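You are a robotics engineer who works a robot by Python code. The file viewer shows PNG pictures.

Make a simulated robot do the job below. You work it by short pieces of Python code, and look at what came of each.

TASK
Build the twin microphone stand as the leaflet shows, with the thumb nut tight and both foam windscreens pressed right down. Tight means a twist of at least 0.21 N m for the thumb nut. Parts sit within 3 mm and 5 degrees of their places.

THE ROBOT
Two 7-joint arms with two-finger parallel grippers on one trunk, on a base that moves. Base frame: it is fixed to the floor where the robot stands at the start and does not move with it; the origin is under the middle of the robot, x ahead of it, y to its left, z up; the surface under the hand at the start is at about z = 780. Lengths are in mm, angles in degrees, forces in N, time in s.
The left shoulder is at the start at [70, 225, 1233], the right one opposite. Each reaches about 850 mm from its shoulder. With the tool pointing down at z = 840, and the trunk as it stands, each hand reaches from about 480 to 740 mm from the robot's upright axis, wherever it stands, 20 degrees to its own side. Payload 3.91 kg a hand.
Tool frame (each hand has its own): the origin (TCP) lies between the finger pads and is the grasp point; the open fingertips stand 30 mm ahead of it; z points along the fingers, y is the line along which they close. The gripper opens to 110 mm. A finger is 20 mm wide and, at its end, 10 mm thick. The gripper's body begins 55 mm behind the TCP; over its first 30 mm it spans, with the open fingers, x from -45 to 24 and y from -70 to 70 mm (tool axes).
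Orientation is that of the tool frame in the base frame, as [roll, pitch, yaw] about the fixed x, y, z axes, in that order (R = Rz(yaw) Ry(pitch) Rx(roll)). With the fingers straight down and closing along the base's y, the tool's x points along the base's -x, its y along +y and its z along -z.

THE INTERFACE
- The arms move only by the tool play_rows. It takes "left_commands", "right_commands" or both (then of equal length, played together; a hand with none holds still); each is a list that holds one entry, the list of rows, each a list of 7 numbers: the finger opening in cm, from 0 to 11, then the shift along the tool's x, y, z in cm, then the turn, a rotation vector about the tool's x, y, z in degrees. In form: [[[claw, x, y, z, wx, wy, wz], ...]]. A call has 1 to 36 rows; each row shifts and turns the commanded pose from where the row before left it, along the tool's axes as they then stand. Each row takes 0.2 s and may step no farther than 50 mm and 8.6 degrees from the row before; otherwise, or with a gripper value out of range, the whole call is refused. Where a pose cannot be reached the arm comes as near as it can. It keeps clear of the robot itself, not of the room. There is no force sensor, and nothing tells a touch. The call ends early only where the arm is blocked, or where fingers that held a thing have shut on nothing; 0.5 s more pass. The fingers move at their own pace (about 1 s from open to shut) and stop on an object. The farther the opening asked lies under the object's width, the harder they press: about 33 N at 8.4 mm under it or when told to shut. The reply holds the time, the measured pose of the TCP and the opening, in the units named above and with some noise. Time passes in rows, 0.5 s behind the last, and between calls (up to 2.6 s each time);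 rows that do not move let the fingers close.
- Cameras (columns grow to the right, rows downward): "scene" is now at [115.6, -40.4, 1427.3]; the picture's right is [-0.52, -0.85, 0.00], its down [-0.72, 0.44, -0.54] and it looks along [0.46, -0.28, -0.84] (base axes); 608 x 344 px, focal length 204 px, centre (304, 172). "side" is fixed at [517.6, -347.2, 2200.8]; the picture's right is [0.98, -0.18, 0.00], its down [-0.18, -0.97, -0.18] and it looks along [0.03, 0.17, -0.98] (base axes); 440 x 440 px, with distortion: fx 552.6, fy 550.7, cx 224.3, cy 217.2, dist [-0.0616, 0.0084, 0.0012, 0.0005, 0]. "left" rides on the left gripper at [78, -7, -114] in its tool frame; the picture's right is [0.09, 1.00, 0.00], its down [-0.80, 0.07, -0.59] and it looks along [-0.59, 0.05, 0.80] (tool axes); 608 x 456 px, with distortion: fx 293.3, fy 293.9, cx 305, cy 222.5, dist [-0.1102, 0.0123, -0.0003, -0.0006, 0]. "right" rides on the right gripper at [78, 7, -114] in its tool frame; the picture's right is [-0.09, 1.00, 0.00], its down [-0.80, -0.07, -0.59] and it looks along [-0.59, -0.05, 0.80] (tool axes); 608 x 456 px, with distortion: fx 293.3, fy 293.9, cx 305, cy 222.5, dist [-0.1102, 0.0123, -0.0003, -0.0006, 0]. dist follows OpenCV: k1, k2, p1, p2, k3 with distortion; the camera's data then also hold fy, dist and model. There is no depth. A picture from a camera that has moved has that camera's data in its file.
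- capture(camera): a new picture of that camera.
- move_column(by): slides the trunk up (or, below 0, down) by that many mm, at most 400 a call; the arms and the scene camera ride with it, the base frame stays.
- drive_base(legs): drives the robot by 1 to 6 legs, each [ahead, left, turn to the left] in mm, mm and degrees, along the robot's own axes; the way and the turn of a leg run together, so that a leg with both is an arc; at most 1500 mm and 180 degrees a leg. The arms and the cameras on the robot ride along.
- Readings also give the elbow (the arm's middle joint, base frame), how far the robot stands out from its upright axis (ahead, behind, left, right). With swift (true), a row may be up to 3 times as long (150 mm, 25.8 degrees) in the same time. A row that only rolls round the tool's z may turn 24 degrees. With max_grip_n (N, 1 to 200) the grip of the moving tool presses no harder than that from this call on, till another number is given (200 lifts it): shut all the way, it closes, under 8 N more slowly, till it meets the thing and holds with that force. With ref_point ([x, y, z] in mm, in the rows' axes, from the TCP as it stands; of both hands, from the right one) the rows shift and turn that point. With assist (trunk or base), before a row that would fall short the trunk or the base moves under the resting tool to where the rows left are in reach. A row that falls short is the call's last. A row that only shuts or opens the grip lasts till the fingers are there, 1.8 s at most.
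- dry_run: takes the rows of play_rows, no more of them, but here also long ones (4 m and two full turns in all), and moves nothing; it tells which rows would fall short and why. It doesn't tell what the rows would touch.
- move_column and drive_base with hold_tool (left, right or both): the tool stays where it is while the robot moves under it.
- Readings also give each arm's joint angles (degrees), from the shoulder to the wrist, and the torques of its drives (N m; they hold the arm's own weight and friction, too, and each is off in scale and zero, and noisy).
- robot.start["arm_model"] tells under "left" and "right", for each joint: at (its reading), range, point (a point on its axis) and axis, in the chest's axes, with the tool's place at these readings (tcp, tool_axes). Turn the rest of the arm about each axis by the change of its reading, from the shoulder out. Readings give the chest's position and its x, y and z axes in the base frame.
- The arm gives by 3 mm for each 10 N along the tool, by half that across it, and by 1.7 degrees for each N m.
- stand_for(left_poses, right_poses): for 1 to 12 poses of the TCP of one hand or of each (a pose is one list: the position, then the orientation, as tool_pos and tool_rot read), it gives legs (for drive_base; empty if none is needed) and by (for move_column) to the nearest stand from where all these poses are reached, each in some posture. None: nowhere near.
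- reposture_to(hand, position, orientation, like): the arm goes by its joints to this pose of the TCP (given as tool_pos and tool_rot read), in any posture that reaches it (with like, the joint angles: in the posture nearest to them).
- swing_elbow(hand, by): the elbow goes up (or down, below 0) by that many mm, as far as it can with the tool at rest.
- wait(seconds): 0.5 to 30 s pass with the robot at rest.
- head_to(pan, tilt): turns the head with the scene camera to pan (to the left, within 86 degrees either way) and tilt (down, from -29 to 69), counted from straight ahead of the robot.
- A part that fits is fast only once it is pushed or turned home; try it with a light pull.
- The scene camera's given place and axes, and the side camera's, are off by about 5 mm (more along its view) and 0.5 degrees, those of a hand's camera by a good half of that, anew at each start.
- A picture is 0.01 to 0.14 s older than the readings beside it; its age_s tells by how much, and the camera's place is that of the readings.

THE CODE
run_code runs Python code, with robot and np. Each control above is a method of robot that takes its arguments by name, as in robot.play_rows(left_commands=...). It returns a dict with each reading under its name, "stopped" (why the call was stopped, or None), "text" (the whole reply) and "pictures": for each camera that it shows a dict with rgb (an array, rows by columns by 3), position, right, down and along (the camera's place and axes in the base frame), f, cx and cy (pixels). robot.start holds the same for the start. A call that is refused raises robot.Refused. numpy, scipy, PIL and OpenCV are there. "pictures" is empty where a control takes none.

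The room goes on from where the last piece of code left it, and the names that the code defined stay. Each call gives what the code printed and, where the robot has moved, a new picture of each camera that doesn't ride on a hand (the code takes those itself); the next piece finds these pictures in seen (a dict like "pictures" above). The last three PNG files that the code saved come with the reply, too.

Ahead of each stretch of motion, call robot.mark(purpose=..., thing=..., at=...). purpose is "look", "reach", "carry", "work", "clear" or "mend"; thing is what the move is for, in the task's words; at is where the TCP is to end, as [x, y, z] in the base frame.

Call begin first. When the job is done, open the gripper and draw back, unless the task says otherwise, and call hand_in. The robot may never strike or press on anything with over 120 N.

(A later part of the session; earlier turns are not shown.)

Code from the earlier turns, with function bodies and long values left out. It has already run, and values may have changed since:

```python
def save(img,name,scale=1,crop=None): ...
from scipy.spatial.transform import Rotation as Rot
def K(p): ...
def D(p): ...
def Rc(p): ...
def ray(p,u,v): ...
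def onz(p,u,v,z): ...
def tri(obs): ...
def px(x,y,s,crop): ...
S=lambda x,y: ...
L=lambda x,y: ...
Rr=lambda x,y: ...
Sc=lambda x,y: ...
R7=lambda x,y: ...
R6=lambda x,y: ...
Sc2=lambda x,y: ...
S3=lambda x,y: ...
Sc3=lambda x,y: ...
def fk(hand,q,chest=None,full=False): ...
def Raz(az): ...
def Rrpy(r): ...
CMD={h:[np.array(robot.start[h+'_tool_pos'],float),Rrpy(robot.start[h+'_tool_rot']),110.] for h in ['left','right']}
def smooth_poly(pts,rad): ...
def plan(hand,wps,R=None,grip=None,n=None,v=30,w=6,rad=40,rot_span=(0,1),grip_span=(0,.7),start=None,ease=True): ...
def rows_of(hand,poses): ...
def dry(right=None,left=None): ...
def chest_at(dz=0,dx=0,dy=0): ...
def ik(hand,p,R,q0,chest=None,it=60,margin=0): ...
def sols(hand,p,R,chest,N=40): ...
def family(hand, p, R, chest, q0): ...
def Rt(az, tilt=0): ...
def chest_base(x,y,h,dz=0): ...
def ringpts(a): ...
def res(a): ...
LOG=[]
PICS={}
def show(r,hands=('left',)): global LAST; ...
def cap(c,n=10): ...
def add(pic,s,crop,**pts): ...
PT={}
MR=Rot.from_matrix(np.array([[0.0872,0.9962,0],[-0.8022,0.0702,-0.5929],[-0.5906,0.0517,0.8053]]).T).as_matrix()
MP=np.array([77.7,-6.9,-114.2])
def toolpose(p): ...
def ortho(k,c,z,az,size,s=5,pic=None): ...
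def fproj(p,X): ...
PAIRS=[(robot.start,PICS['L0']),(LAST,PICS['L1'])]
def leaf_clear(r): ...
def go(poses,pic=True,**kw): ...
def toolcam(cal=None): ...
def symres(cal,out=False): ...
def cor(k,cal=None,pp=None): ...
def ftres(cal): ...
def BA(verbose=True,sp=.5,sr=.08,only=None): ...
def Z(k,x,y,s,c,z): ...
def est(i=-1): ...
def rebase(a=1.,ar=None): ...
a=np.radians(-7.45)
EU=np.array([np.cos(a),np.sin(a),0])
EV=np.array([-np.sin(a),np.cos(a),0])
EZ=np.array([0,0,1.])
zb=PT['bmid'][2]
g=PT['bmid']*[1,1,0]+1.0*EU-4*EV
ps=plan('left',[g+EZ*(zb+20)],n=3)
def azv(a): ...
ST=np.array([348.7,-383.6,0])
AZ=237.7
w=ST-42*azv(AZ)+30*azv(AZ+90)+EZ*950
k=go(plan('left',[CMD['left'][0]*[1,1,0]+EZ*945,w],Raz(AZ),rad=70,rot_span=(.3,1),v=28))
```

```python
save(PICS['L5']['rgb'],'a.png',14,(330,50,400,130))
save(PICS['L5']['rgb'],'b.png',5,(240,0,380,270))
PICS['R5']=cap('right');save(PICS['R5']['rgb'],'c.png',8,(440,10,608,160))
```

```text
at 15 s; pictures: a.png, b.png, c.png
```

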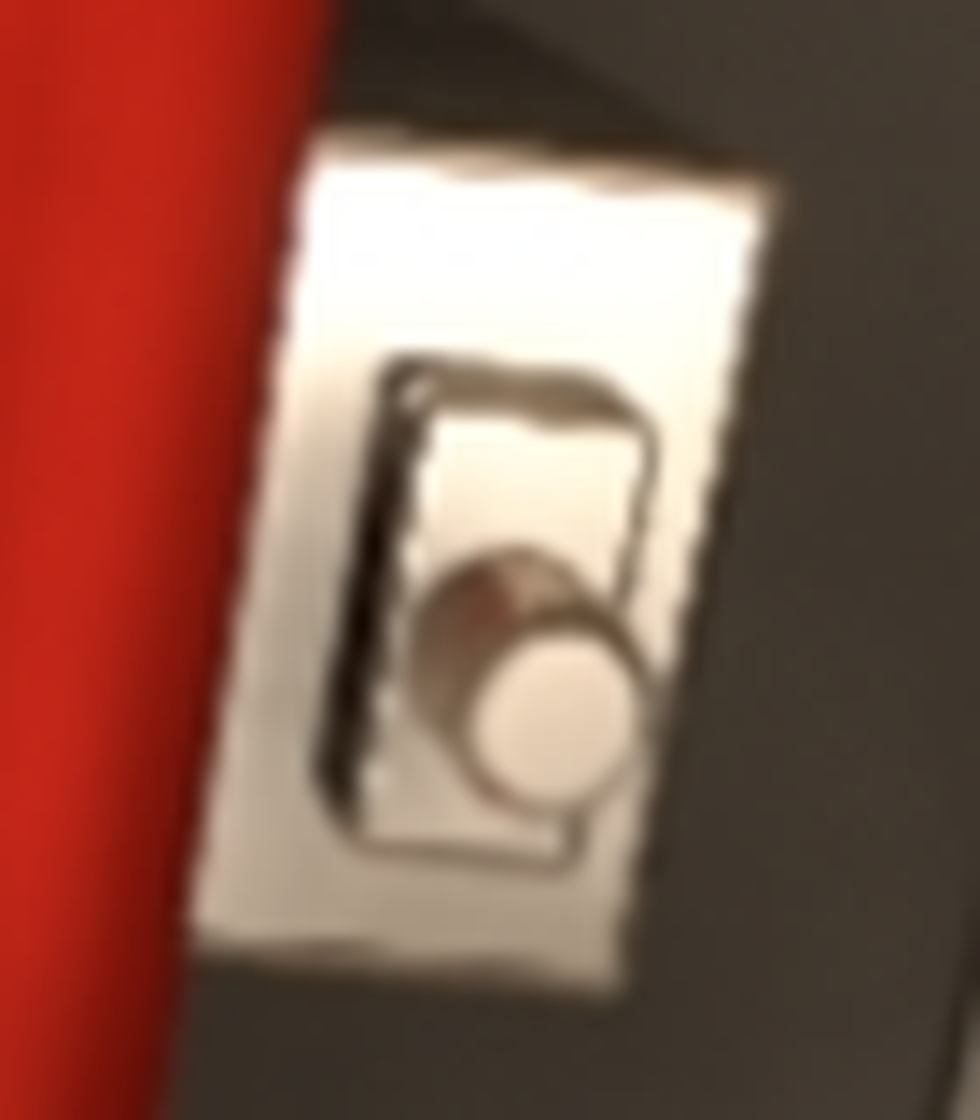

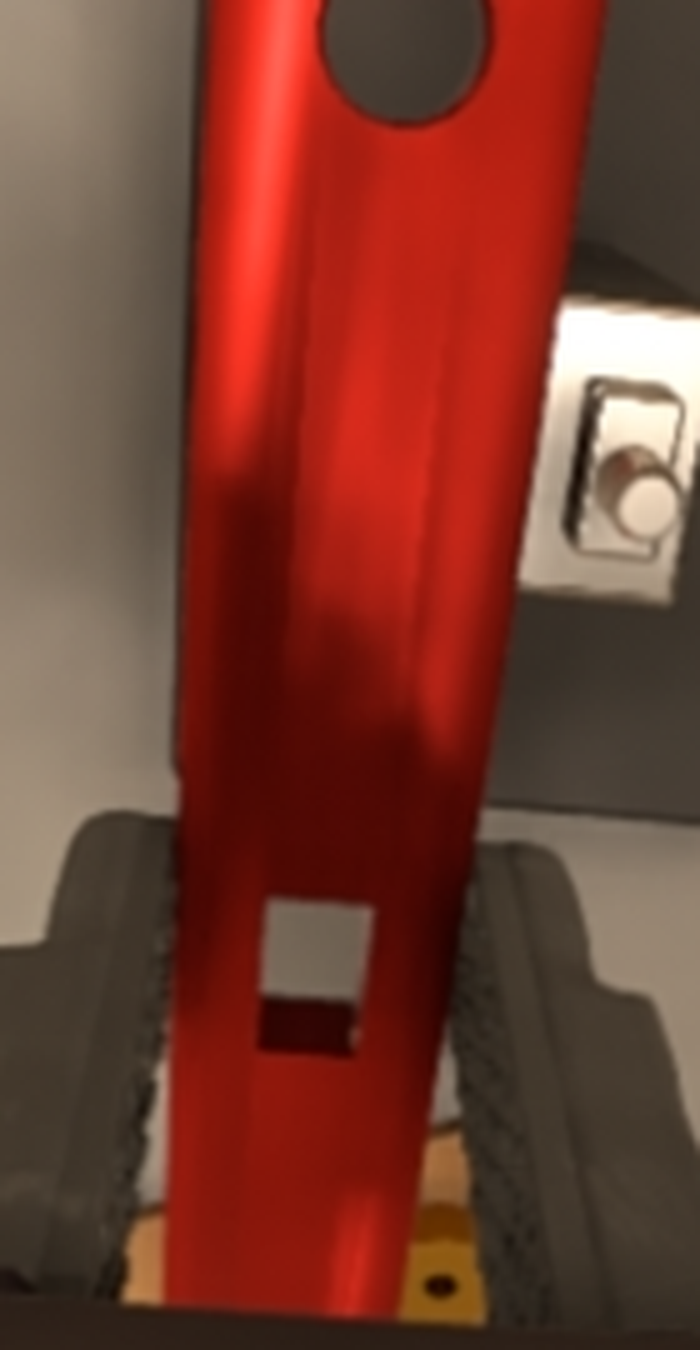

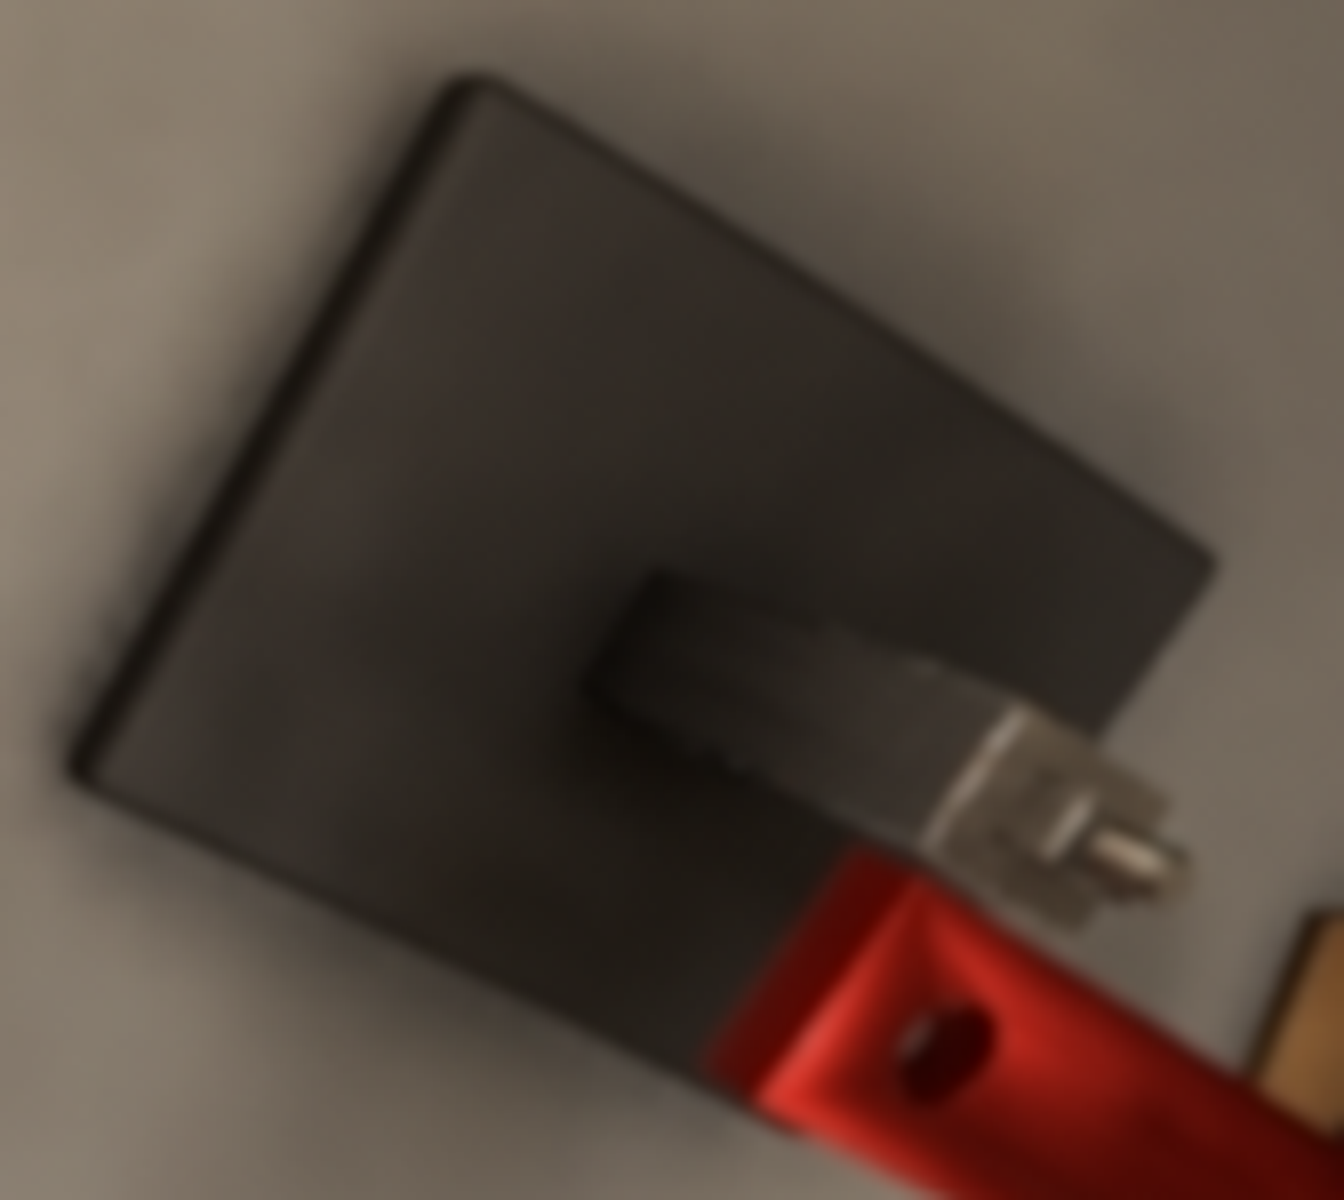

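```python
def setpose(pic,p,R):
    pic['position']=p+R@MP;pic['right'],pic['down'],pic['along']=(R@MR).T
def fuse(r,pic,usecmd):
    if 'raw' not in pic: pic['raw']=toolpose(pic)
    ps=[pic['raw'][0],np.array(r['left_tool_pos'])];Rs=[pic['raw'][1],Rrpy(r['left_tool_rot'])]
    pic['meas']=(np.mean(ps,0),Rot.from_matrix(np.array(Rs)).mean().as_matrix())
    if usecmd: ps.append(pic['cmd'][0]);Rs.append(pic['cmd'][1])
    setpose(pic,np.mean(ps,0),Rot.from_matrix(np.array(Rs)).mean().as_matrix())
for i,(r,pic) in enumerate(PAIRS):
    fuse(r,pic,i>=3);R=Rrpy(r['left_tool_rot']);print(i,R.T@(pic['raw'][0]-r['left_tool_pos']),np.degrees(Rot.from_matrix(R.T@pic['raw'][1]).as_rotvec()))
c=(330,50)
add('L5',14,c,stud=(556,717),post2=(620,993),post3=(777,190))
add('L5',2.5,(0,0),bc3=(971,412),nut=(820,643))
BA(only=['bmid','nut','stud','post1','post2','post3','post4','bc3','blk2'],sp=.5,sr=.1)
def intool(k,X):
    p=cor(k);tc=toolcam();return tc['position']+Rc(tc)@(Rc(p).T@(np.array(X)-p['position']))
zp=np.mean([PT['post%d'%i][2] for i in (1,2,3,4)])
print('stud in tool',intool('L5',PT['stud']),'post centre',intool('L5',np.mean([PT['post%d'%i] for i in (1,2,3,4)],0)))
for zz in [7,8,9]:
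    kk=np.array([intool('L5',Z('L5',x,y,14,c,zp+zz)) for x,y in [(415,390),(660,415),(574,872),(345,843)]]);print(zz,kk.mean(0),kk[:,:2].ravel())
print('key foot',[intool('L5',Z('L5',x,y,14,c,zp)) for x,y in [(383,350),(311,775)]])
print('plate edge',[intool('L5',Z('L5',x,y,2.5,(0,0),793)) for x,y in [(975,400),(1075,2)]])
zt=intool('L4',PT['bmid'])[2];print('bar top in tool',zt)
def T(x,y,s,c,z): return onz(toolcam(),*px(x,y,s,c),z)
sl=np.array([T(x,y,5,(240,0),zt) for x,y in [(265,898),(376,906),(357,1058),(257,1051)]]);print(sl,sl.mean(0))
print('edges',np.array([T(x,y,5,(240,0),zt) for x,y in [(209,5),(609,5),(165,1300),(398,1310),(407,38)]]))
o,d=ray(toolcam(),*px(310,999,5,(240,0)));print('bottom',o+d*(sl[2:].mean(0)[0]-o[0])/d[0])
```

```text
0 [-0.55  0.59  0.65] [-0.13 -0.02  0.05]
1 [-0.03 -1.22 -1.17] [ 0.23  0.02 -0.04]
2 [-0.28 -0.63  0.26] [-0.12 -0.14 -0.07]
3 [-0.58  0.67  1.4 ] [-0.11 -0.04 -0.17]
4 [-0.86 -0.22  0.69] [-0.01 -0.26  0.03]
5 [-0.22 -1.35  1.96] [ 0.15 -0.09 -0.01]
L [ 1.57 -0.18  1.79 -0.1  -0.1  -0.1 ] +- [0.33 0.78 1.17 0.09 0.1  0.1 ]
R [ 2.39  2.12 -0.49 -0.07 -0.    0.1 ] +- [0.84 1.08 1.17 0.13 0.11 0.1 ]
C [ 2.04 -3.01  3.83  0.02  0.09  0.34] +- [3.15 3.1  1.96 0.24 0.23 0.15]
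S [ 0.82  0.19 -0.78  0.02  0.19  0.03] +- [3.58 3.43 2.65 0.14 0.15 0.12]
L0 [ 0.18 -0.34  0.55 -0.12 -0.06  0.  ]
L1 [-0.35  0.23  0.17  0.08  0.02 -0.07]
L2 [ 0.05 -0.42 -0.35 -0.04  0.09 -0.09]
L3 [-0.55  0.54  0.03 -0.02  0.01  0.06]
L4 [ 0.06 -0.09 -0.2   0.07 -0.06  0.07]
L5 [ 0.43  0.06 -0.27 -0.02 -0.05  0.03]
R0 [-0.09  0.09  0.01 -0.02 -0.    0.01]
R1 [ 0.18  0.01  0.08  0.02 -0.01 -0.04]
nut [ 447.73 -205.16  804.2 ] [0.37 0.51 1.41]
bmid [ 510.44 -127.19  802.52] [0.36 0.6  1.49]
bc3 [ 345.62 -283.96  795.65] [0.47 0.61 1.65]
stud [ 348.4  -383.15  902.49] [0.46 0.48 1.42]
post1 [ 366.25 -374.98  880.53] [0.49 0.49 1.47]
post2 [ 348.44 -363.57  879.93] [0.46 0.49 1.46]
post3 [ 330.87 -391.84  879.86] [0.48 0.48 1.44]
post4 [ 348.56 -402.83  880.44] [0.51 0.5  1.45]
blk2 [591.26 -84.68 791.31] [0.58 0.8  1.62]
cost 74.21072030856928 ft [ 0.27 -0.94  0.34  0.9  -0.06 -1.48 -0.37  1.16]
{'C0': (0.24, 'tray3', 0.6), 'L0': (0.21, 'holdL', 0.7), 'L1': (0.24, 'blk2', 0.7), 'L2': (0.21, 'foot', 0.9), 'L3': (0.17, 'rib1c', 0.5), 'L4': (0.26, 'blk2', 0.7), 'L5': (0.19, 'bc3', 0.5), 'R0': (0.24, 'foot', 1.1), 'R1': (0.2, 'post2', 0.5), 'S0': (0.12, 'bmid', 0.2)}
stud in tool [42.02 31.31 46.39] post centre [42.12 31.16 68.69]
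7 [41.6  31.87 61.69] [50.62 26.79 50.78 36.71 32.42 36.92 32.59 27.09]
8 [41.8  31.66 60.69] [50.77 26.6  50.93 36.46 32.67 36.68 32.84 26.9 ]
9 [42.01 31.45 59.69] [50.92 26.42 51.08 36.22 32.93 36.43 33.1  26.72]
key foot [array([50.97, 26.48, 68.68]), array([33.54, 26.42, 68.72])]
plate edge [array([-36.04,  88.65, 155.92]), array([100.37,  89.05, 155.67])]
bar top in tool 19.427086712231443
[[  6.21  -5.67  19.43]
 [  6.3    5.62  19.43]
 [-12.42   5.55  19.43]
 [-12.47  -5.35  19.43]] [-3.1   0.04 19.43]
edges [[ 81.9  -14.88  19.43]
 [ 84.82  15.08  19.43]
 [-50.54 -14.53  19.43]
 [-49.61  14.42  19.43]
 [ 80.97   0.18  19.43]]
bottom [-12.45   0.28  30.8 ]
at 15 s; pictures: none, as the robot has not moved
```

```python
_go=go
def go(poses,free=True,**kw):
    k=_go(poses,**kw);fuse(*PAIRS[-1],free);p,R=PICS[k]['meas'];print('  mean dev',p-CMD['left'][0],np.degrees(Rot.from_matrix(R@CMD['left'][1].T).as_rotvec()));return k
p,R,_=CMD['left']
w=p+R@[45.45,31.25,11]
k=go(plan('left',[w+EZ*7,w],rad=25,n=6))
save(PICS[k]['rgb'],'a.png',5,(210,0,420,270))
PICS['R6']=cap('right');save(PICS['R6']['rgb'],'c.png',8,(440,10,608,160))
```

```text
t 16.2 stopped: None
left [345.7, -386.3, 938.7] [-180.0, 0.1, -122.4] grip 29.2 | cmd [ 345.8  -385.85  939.  ] 
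  q [103.2, 1.2, -108.7, 97.1, -70.0, 10.5, -108.9] tau [15.13, 1.21, 8.54, -0.97, 0.16, -0.04, -0.03] elbow [352.3, -110.9, 1293.0] chest [-31.8, -275.1, 1232.5]
  L6 tool by cam [ 345.51 -386.24  936.29] dev [-0.29 -0.39 -2.71] rot dev (base) [ 0.11 -0.1  -0.02] leaflet 220
  mean dev [-0.19 -0.42 -1.5 ] [ 0.1  -0.08 -0.06]
at 16 s; pictures: scene, side, a.png, c.png
```

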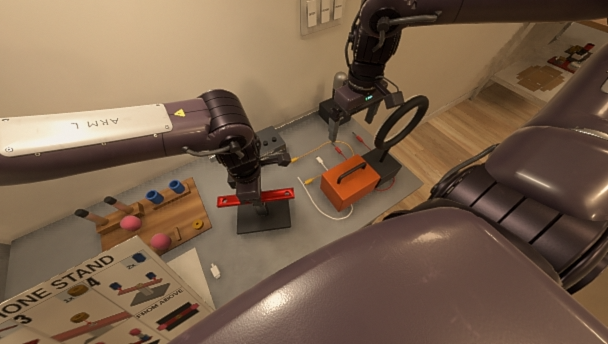

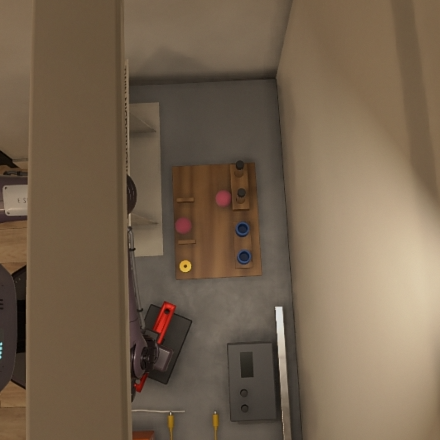

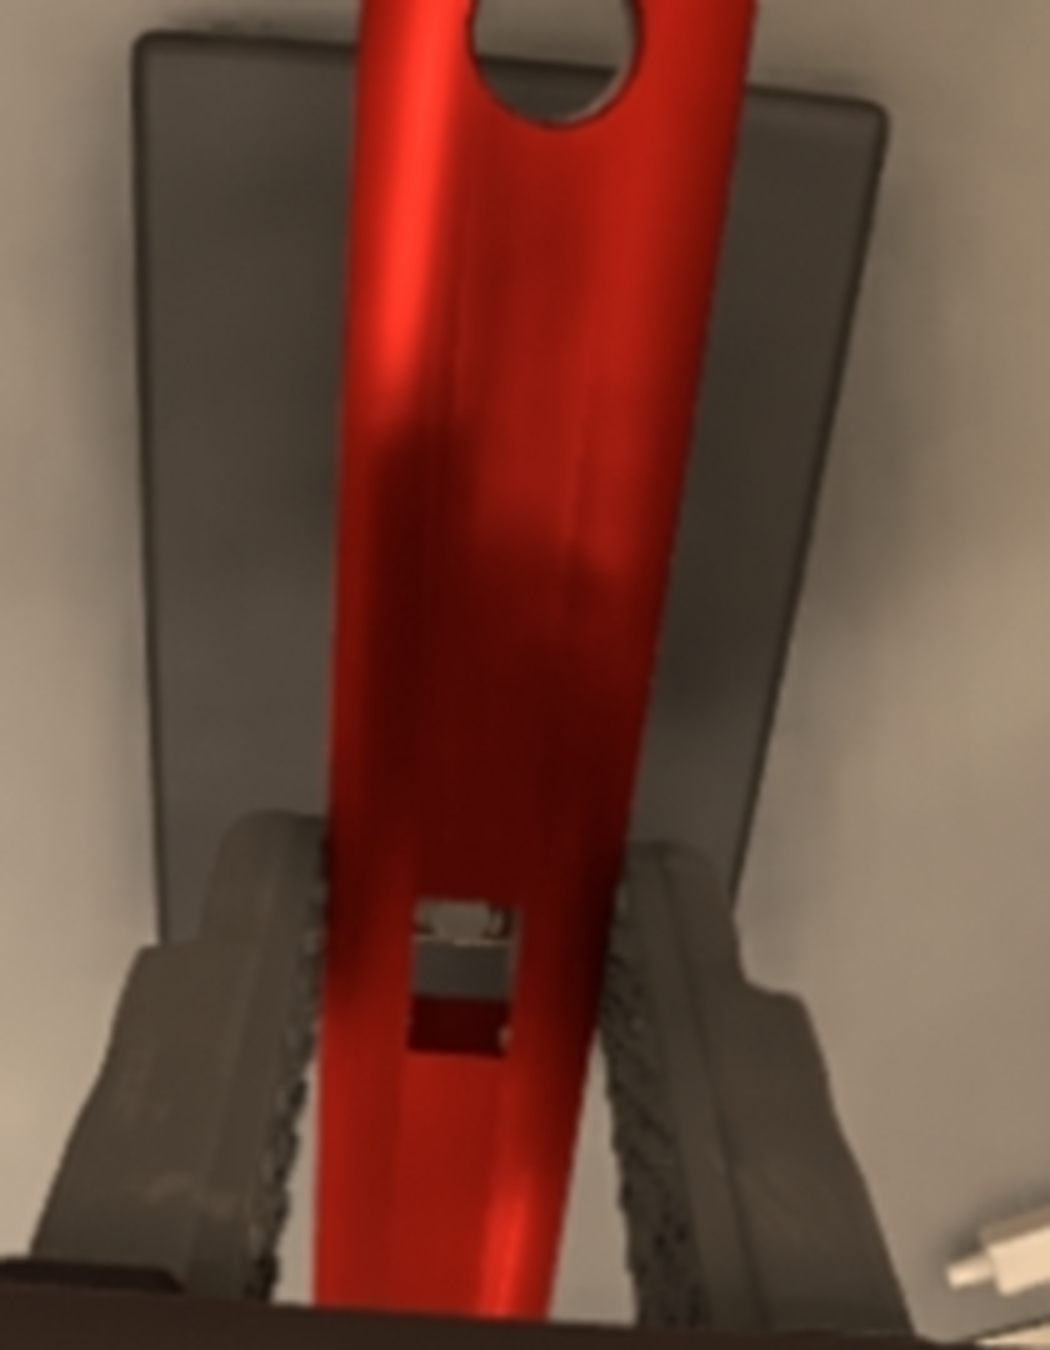

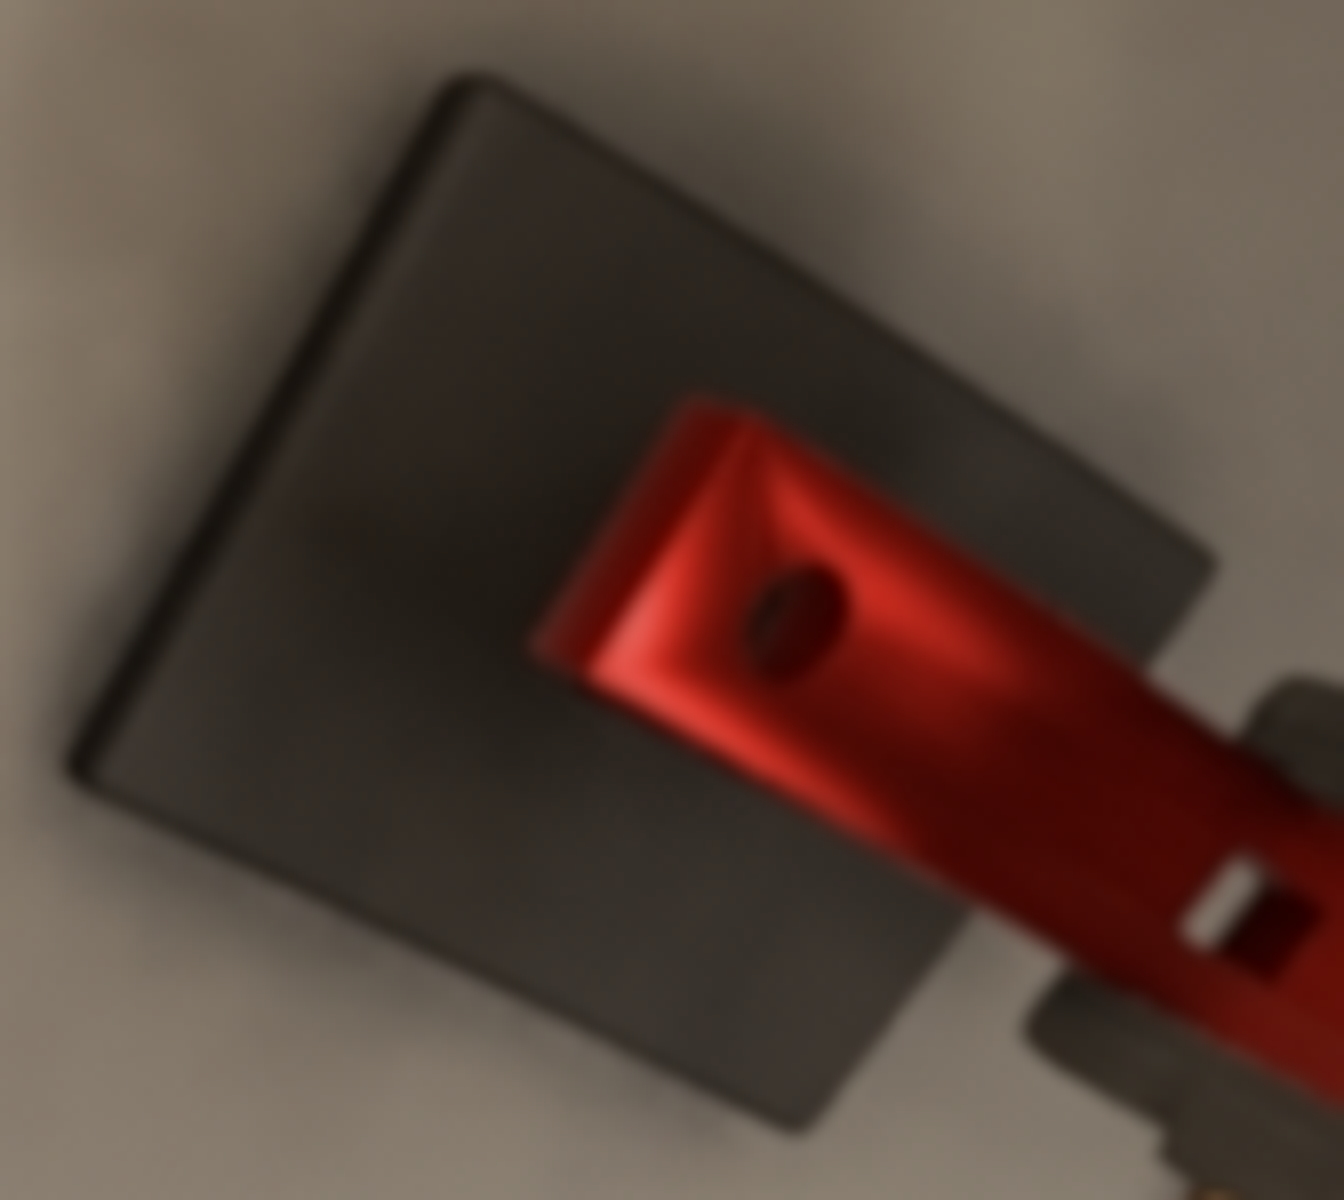

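```python
print('stud',T(460,915,5,(210,0),34.5),'plate',[T(x,y,5,(210,0),143) for x,y in [(133,60),(887,130),(159,930),(735,900)]])
p,R,_=CMD['left']
k=go(plan('left',[p+R@[0,-.3,16]],n=4))
save(PICS[k]['rgb'],'a.png',16,(270,165,340,225))
```

```text
stud [-3.58 -0.48 34.5 ] plate [array([ 77.15, -56.97, 143.  ]), array([ 78.1 ,  56.28, 143.  ]), array([-71.44, -56.58, 143.  ]), array([-54.64,  56.61, 143.  ])]
t 17.4 stopped: None
left [346.7, -387.9, 922.1] [-179.9, 0.0, -122.2] grip 29.2 | cmd [ 346.05 -386.01  923.  ] 
  q [101.5, 0.6, -110.2, 96.1, -68.8, 9.0, -109.3] tau [15.07, 0.73, 8.54, -1.74, 0.06, 0.08, -0.04] elbow [351.7, -113.8, 1285.2] chest [-31.9, -275.1, 1232.5]
  L7 tool by cam [ 345.56 -386.17  921.38] dev [-0.5  -0.17 -1.62] rot dev (base) [ 0.04 -0.23 -0.01] leaflet 209
  mean dev [ 0.07 -1.03 -1.26] [-0.01 -0.16  0.04]
at 17 s; pictures: scene, side, a.png
```

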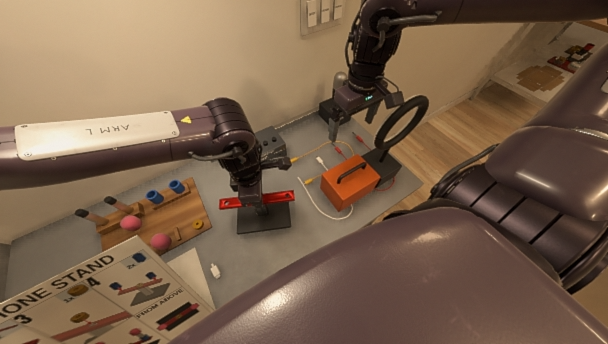

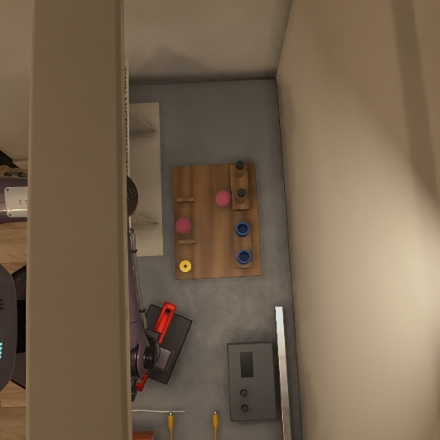

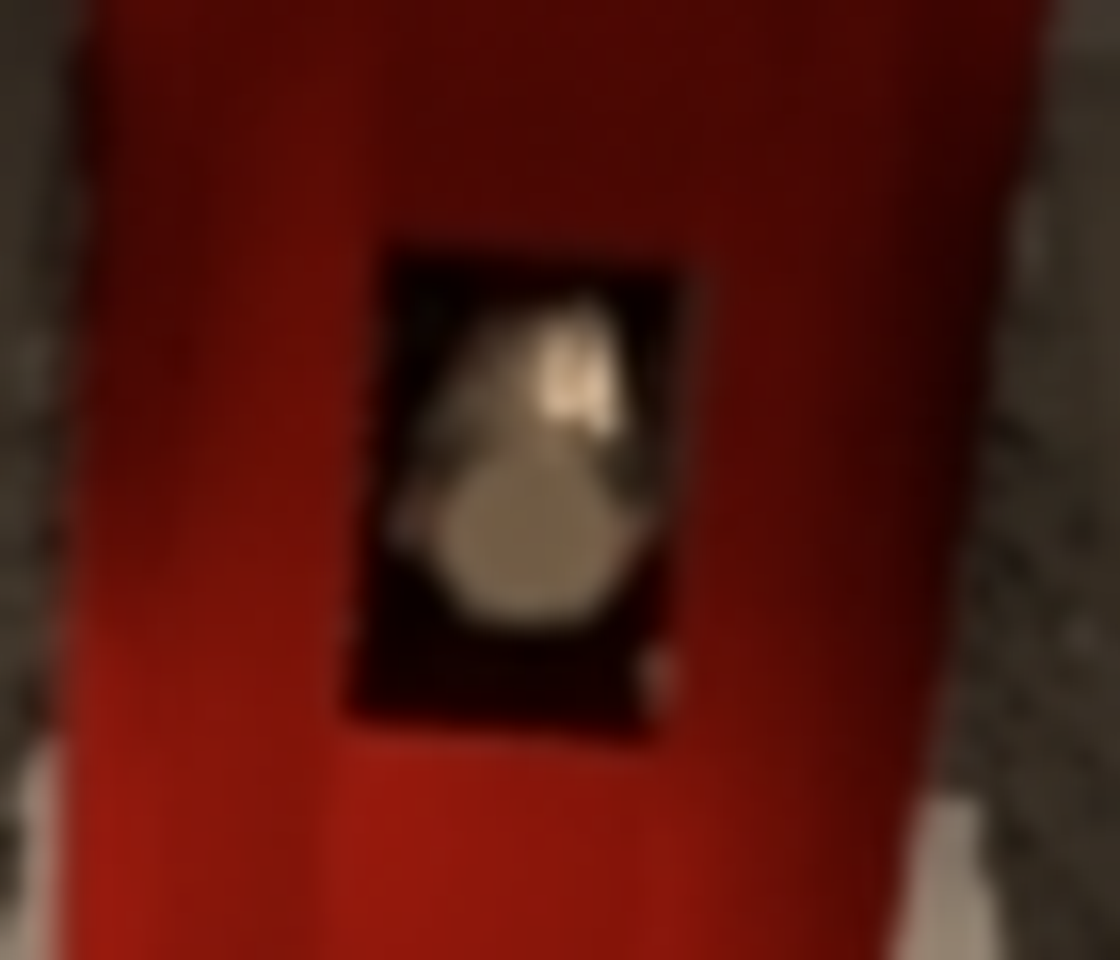

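```python
print('stud',T(530,540,16,(270,165),19.0),'slot',T(528,503,16,(270,165),19.8))
p,R,_=CMD['left']
ps=plan('left',[p+R@[-.7,0,2],p+R@[-.7,0,13]],n=6,rad=1)
k=go(ps,free=False)
save(PICS[k]['rgb'],'a.png',16,(270,165,340,225))
PICS['R8']=cap('right');save(PICS['R8']['rgb'],'c.png',8,(440,10,608,160))
```

```text
stud [-4.35  0.32 19.  ] slot [-3.43  0.17 19.8 ]
t 18.8 stopped: None
left [346.1, -386.6, 913.8] [-179.9, 0.1, -122.2] grip 29.2 | cmd [ 346.43 -385.42  910.  ] 
  q [100.6, 0.2, -111.0, 95.3, -68.2, 8.3, -109.7] tau [12.08, 0.68, 4.71, -1.6, -0.11, -0.3, -0.06] elbow [354.4, -115.6, 1280.8] chest [-33.6, -275.7, 1233.7]
  L8 tool by cam [ 347.05 -387.35  912.98] dev [ 0.62 -1.94  2.98] rot dev (base) [ 0.17 -0.26  0.05] leaflet 205
  mean dev [ 0.15 -1.56  3.39] [ 0.1  -0.2   0.08]
at 19 s; pictures: scene, side, a.png, c.png
```

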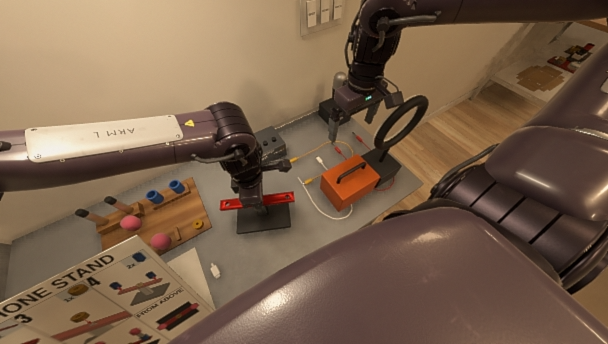

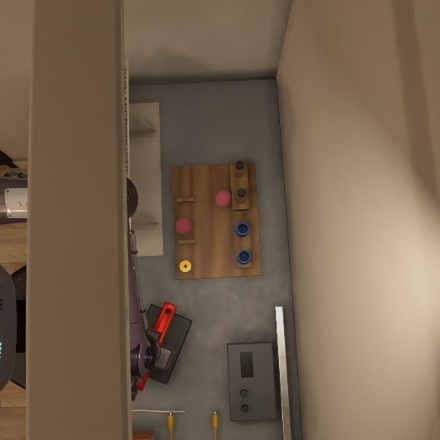

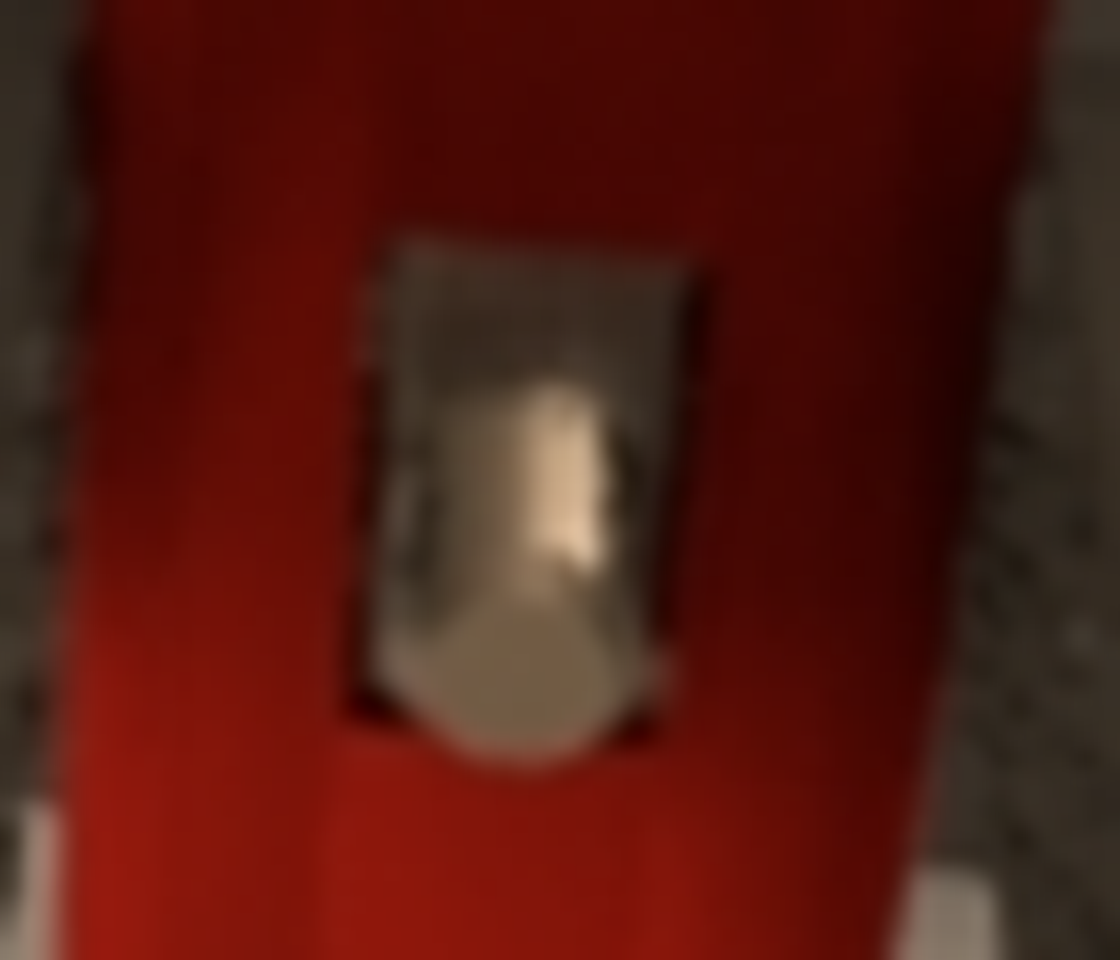

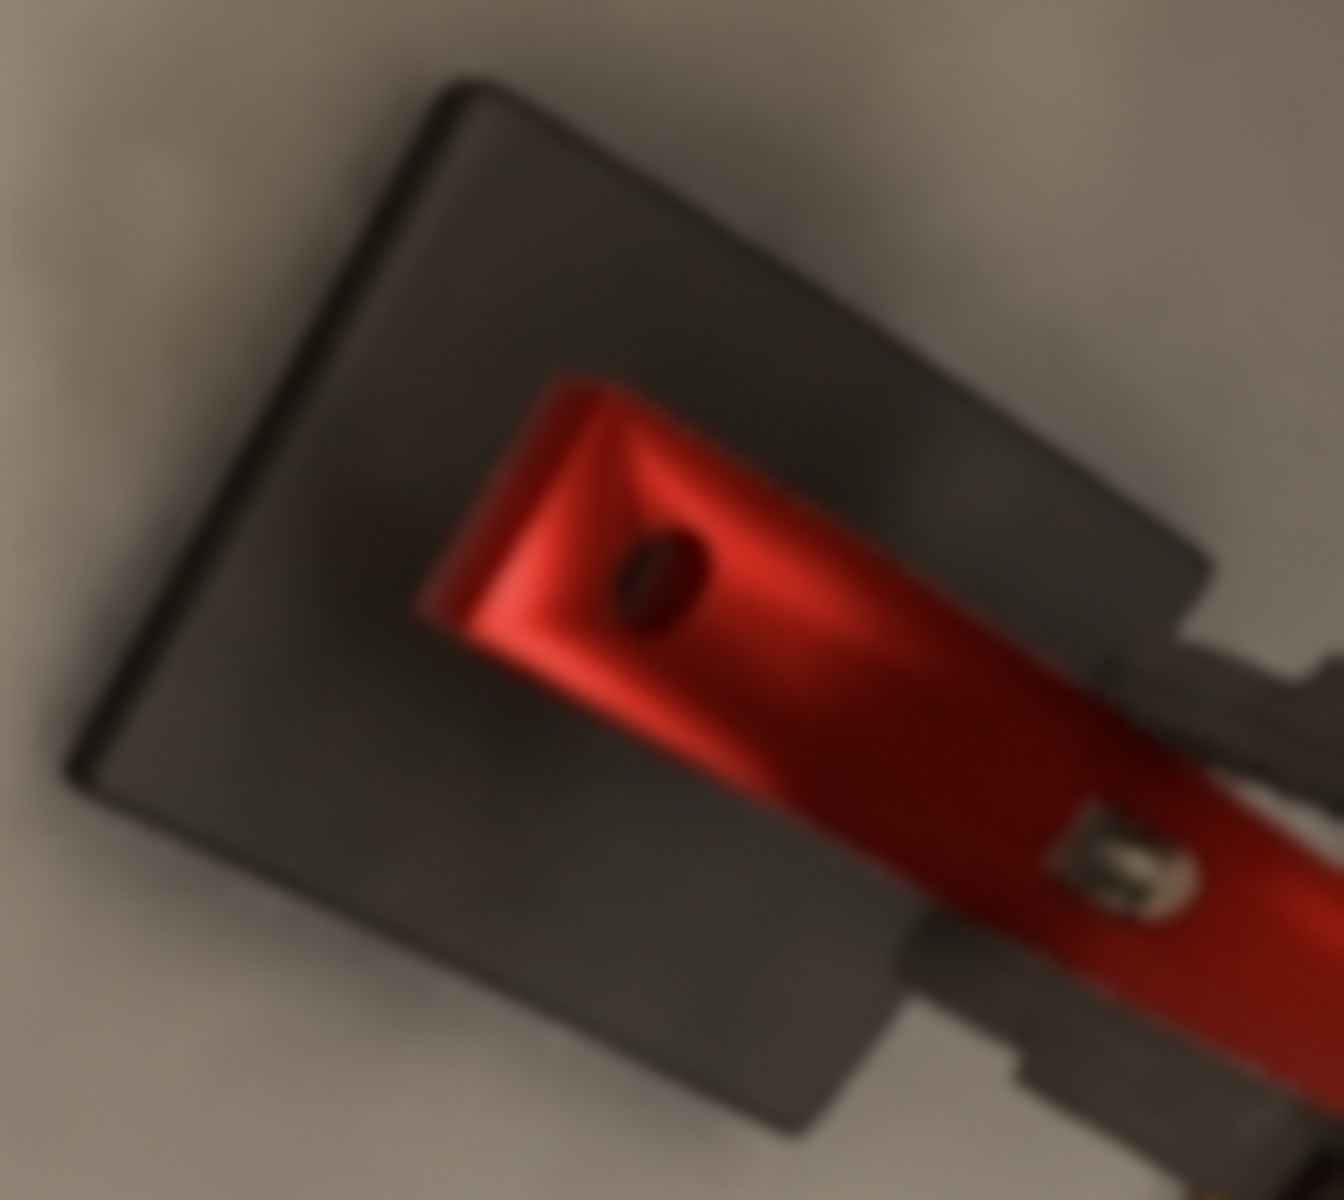

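```python
def Tx(x,y,s,c,xx):
    o,d=ray(toolcam(),*px(x,y,s,c));return o+d*(xx-o[0])/d[0]
print('stud top',Tx(523,683,16,(270,165),-3.4),'stud foot front',Tx(535,388,16,(270,165),.6))
def force(r,r0):
    pos,R,pts,axs=fk('left',r['left_joint angles'],r,True);J=np.cross(axs,pos-pts)/1000
    dt=np.array(r['left_joint torques'])-np.array(r0['left_joint torques']);return np.linalg.lstsq(J,dt,rcond=None)[0],(J[:,2]@dt)/(J[:,2]@J[:,2])
print(force(LOG[-1],LOG[-2]))
PICS['C8']=cap('scene');save(PICS['C8']['rgb'],'a.png',10,(205,160,315,245))
```

```text
stud top [-3.4   0.12  9.03] stud foot front [ 0.6   0.06 20.35]
(array([  1.81,   0.65, -11.53]), np.float64(-10.856707306538487))
at 19 s; pictures: a.png
```

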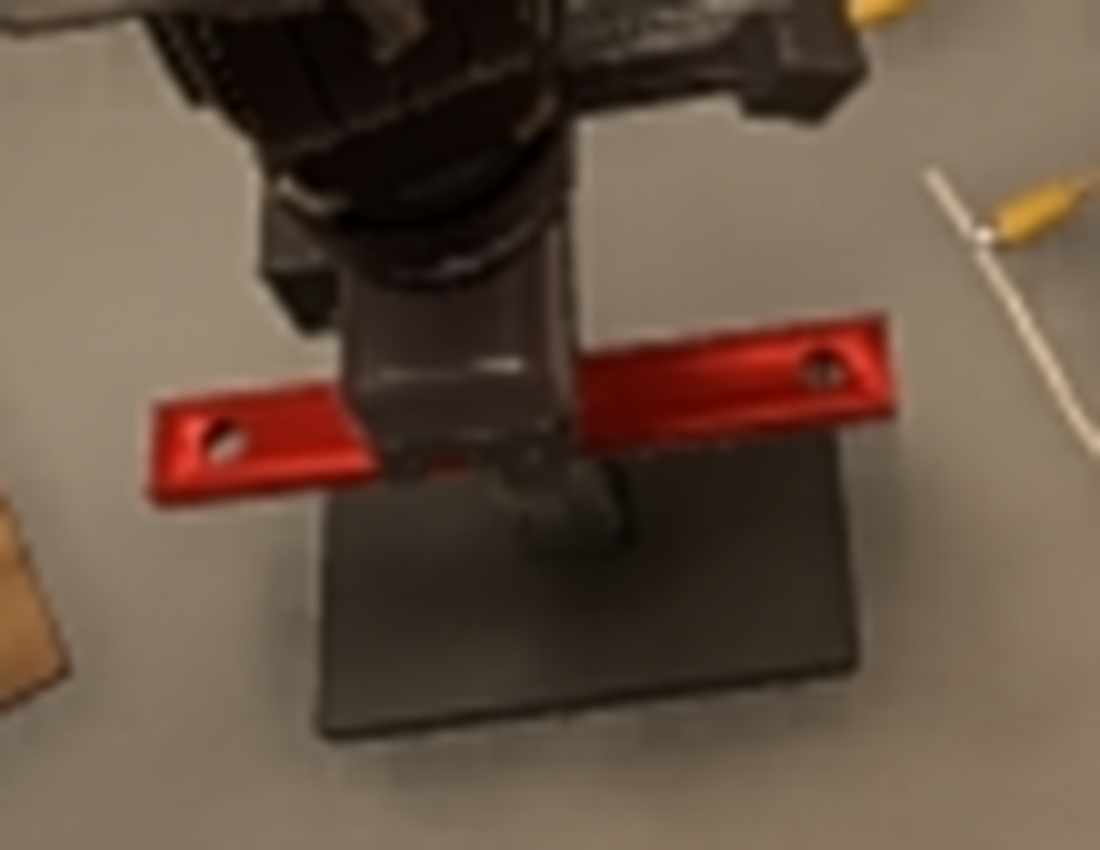

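```python
from scipy.spatial import cKDTree
TR=np.array([351,-160,1049.]);TL=np.array([405,258,1049.]);BR=onz(cor('L5'),*px(1318,533,2.5,(0,0)),786);BL=BR+TL-TR;print(BR)
g1,g2=np.meshgrid(np.linspace(0,1,70),np.linspace(0,1,50))
LEAF=[TR+g1.reshape(-1,1)*(TL-TR)+g2.reshape(-1,1)*(BR-TR)]
for f in [.2,.8]:
    A=TR+f*(TL-TR);B=BR+f*(TL-TR);C=np.array([395.5,-80,786])+(f-.2)*(TL-TR);m=(g1+g2<=1)
    LEAF.append(A+g1[m][:,None]*(B-A)+g2[m][:,None]*(C-A))
LEAFT=cKDTree(np.vstack(LEAF))
def box(x,y,z,st=8): return np.stack(np.meshgrid(*[np.linspace(a,b,int(abs(b-a)/st)+2) for a,b in (x,y,z)]),-1).reshape(-1,3)
cyl=box((-48,48),(-48,48),(-290,-115),10);cyl=cyl[np.hypot(cyl[:,0],cyl[:,1])<=50]
GM=np.vstack([box((-46,28),(-73,73),(-118,-55)),box((30,108),(-32,20),(-152,-98)),cyl])
def clear(poses):
    d=[LEAFT.query(GM@R.T+p)[0].min() for p,R,g in poses];w=[731-((GM@R.T+p)@EU).max() for p,R,g in poses]
    return round(min(d)),int(np.argmin(d)),'wall',round(min(w)),'rows',len(poses)
d=PT['nutv']-PT['nut'];print(d,np.degrees(np.arctan2(d[1],d[0])))
V=np.array([Z('L2',x,y,8,(270,0),804.2) for x,y in [(1079,402),(1190,362),(1275,277),(1316,161),(1298,40),(970,365),(897,280),(878,163),(912,42)]])
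c0=Z('L2',1099,161,8,(270,0),804.2);print(np.degrees(np.arctan2(*(V-c0)[:,1::-1].T))%30,np.linalg.norm(V-c0,axis=1))
NUT=PT['nut']*[1,1,0];p=CMD['left'][0]
ps1=plan('left',[p*[1,1,0]+EZ*965,[440,-300,965],NUT+EZ*945,NUT+EZ*852],Raz(367.5),grip=50,rad=50,rot_span=(.08,.85),w=8,v=25)
print(clear(ps1))
ps2=plan('left',[NUT+EZ*945,[440,-320,955],ST+EZ*955],Raz(505),rad=50,rot_span=(.3,1),w=8,v=25,start=[NUT+EZ*824,Raz(367.5),0]);print(clear(ps2))
print(np.array([q[0] for q in ps1]))
```

```text
[ 207.63 -140.82  786.  ]
[-0.62 15.46 -1.39] 92.31050569701092
[ 0.56  1.74  1.47  0.41  0.   28.39 28.55  0.07  1.44] [15.32 14.97 15.12 15.2  14.96 15.05 15.29 15.19 15.16]
(48, 20, 'wall', 146, 'rows', 27)
(29, 11, 'wall', 151, 'rows', 31)
[[ 346.43 -385.42  912.84]
 [ 346.52 -385.33  918.41]
 [ 347.04 -384.86  926.68]
 [ 348.93 -383.14  937.4 ]
 [ 353.71 -378.77  949.46]
 [ 362.02 -371.18  958.83]
 [ 372.28 -361.81  963.6 ]
 [ 383.11 -351.93  964.99]
 [ 394.01 -341.98  965.  ]
 [ 404.87 -331.99  964.98]
 [ 415.06 -321.34  964.67]
 [ 424.01 -309.65  963.87]
 [ 431.49 -297.02  962.55]
 [ 437.26 -283.58  960.69]
 [ 441.27 -269.59  958.34]
 [ 443.57 -255.3   955.56]
 [ 444.8  -241.13  951.71]
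 [ 445.86 -228.03  945.08]
 [ 446.75 -217.19  935.2 ]
 [ 447.34 -209.91  922.45]
 [ 447.65 -206.1   908.24]
 [ 447.73 -205.16  893.53]
 [ 447.73 -205.16  879.76]
 [ 447.73 -205.16  868.72]
 [ 447.73 -205.16  860.42]
 [ 447.73 -205.16  854.84]
 [ 447.73 -205.16  852.  ]]
at 19 s; pictures: none, as the robot has not moved
```

```python
robot.mark(purpose='clear',thing='red cross bar',at=[346,-385,914])
p,R,_=CMD['left']
k=go([[p+EZ*3,R,0],[p+EZ*3,R,50]])
save(PICS[k]['rgb'],'b.png',5,(210,0,420,270))
robot.mark(purpose='reach',thing='thumb nut',at=[448,-205,823])
ps=plan('left',[p*[1,1,0]+EZ*960,[445,-290,955],NUT+EZ*925,NUT+EZ*850],Raz(375),grip=50,rad=50,rot_span=(.06,.92),w=8,v=25);print(clear(ps))
k=go(ps)
save(PICS[k]['rgb'],'a.png',2.5)
```

```text
t 19.8 stopped: None
left [347.3, -385.7, 911.8] [-179.9, 0.3, -122.3] grip 50.2 | cmd [ 346.43 -385.42  913.  ] 
  q [100.5, 0.1, -111.1, 95.3, -68.2, 8.2, -109.6] tau [15.43, 0.54, 8.4, -0.81, 0.08, 0.07, -0.05] elbow [353.5, -117.4, 1279.0] chest [-32.6, -274.1, 1232.6]
  L9 tool by cam [ 347.11 -386.2   911.45] dev [ 0.68 -0.78 -1.55] rot dev (base) [ 0.35 -0.2   0.07] leaflet 202
  mean dev [ 0.78 -0.53 -1.37] [ 0.27 -0.22  0.04]
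(54, 19, 'wall', 144, 'rows', 25)
t 25.3 stopped: None
left [447.9, -205.6, 849.8] [-179.7, 0.0, 14.9] grip 50.2 | cmd [ 447.73 -205.16  850.  ] 
  q [91.6, 30.0, -114.7, 95.2, -66.2, -0.9, -2.6] tau [15.87, -1.01, 7.76, 0.01, 0.1, 0.01, -0.08] elbow [351.2, 39.7, 1231.3] chest [-32.2, -273.0, 1233.5]
  L10 tool by cam [ 447.23 -205.47  847.57] dev [-0.5  -0.31 -2.43] rot dev (base) [ 0.13  0.18 -0.11] leaflet 102
  mean dev [-0.16 -0.38 -1.32] [ 0.21  0.13 -0.11]
at 25 s; pictures: scene, side, b.png, a.png
```

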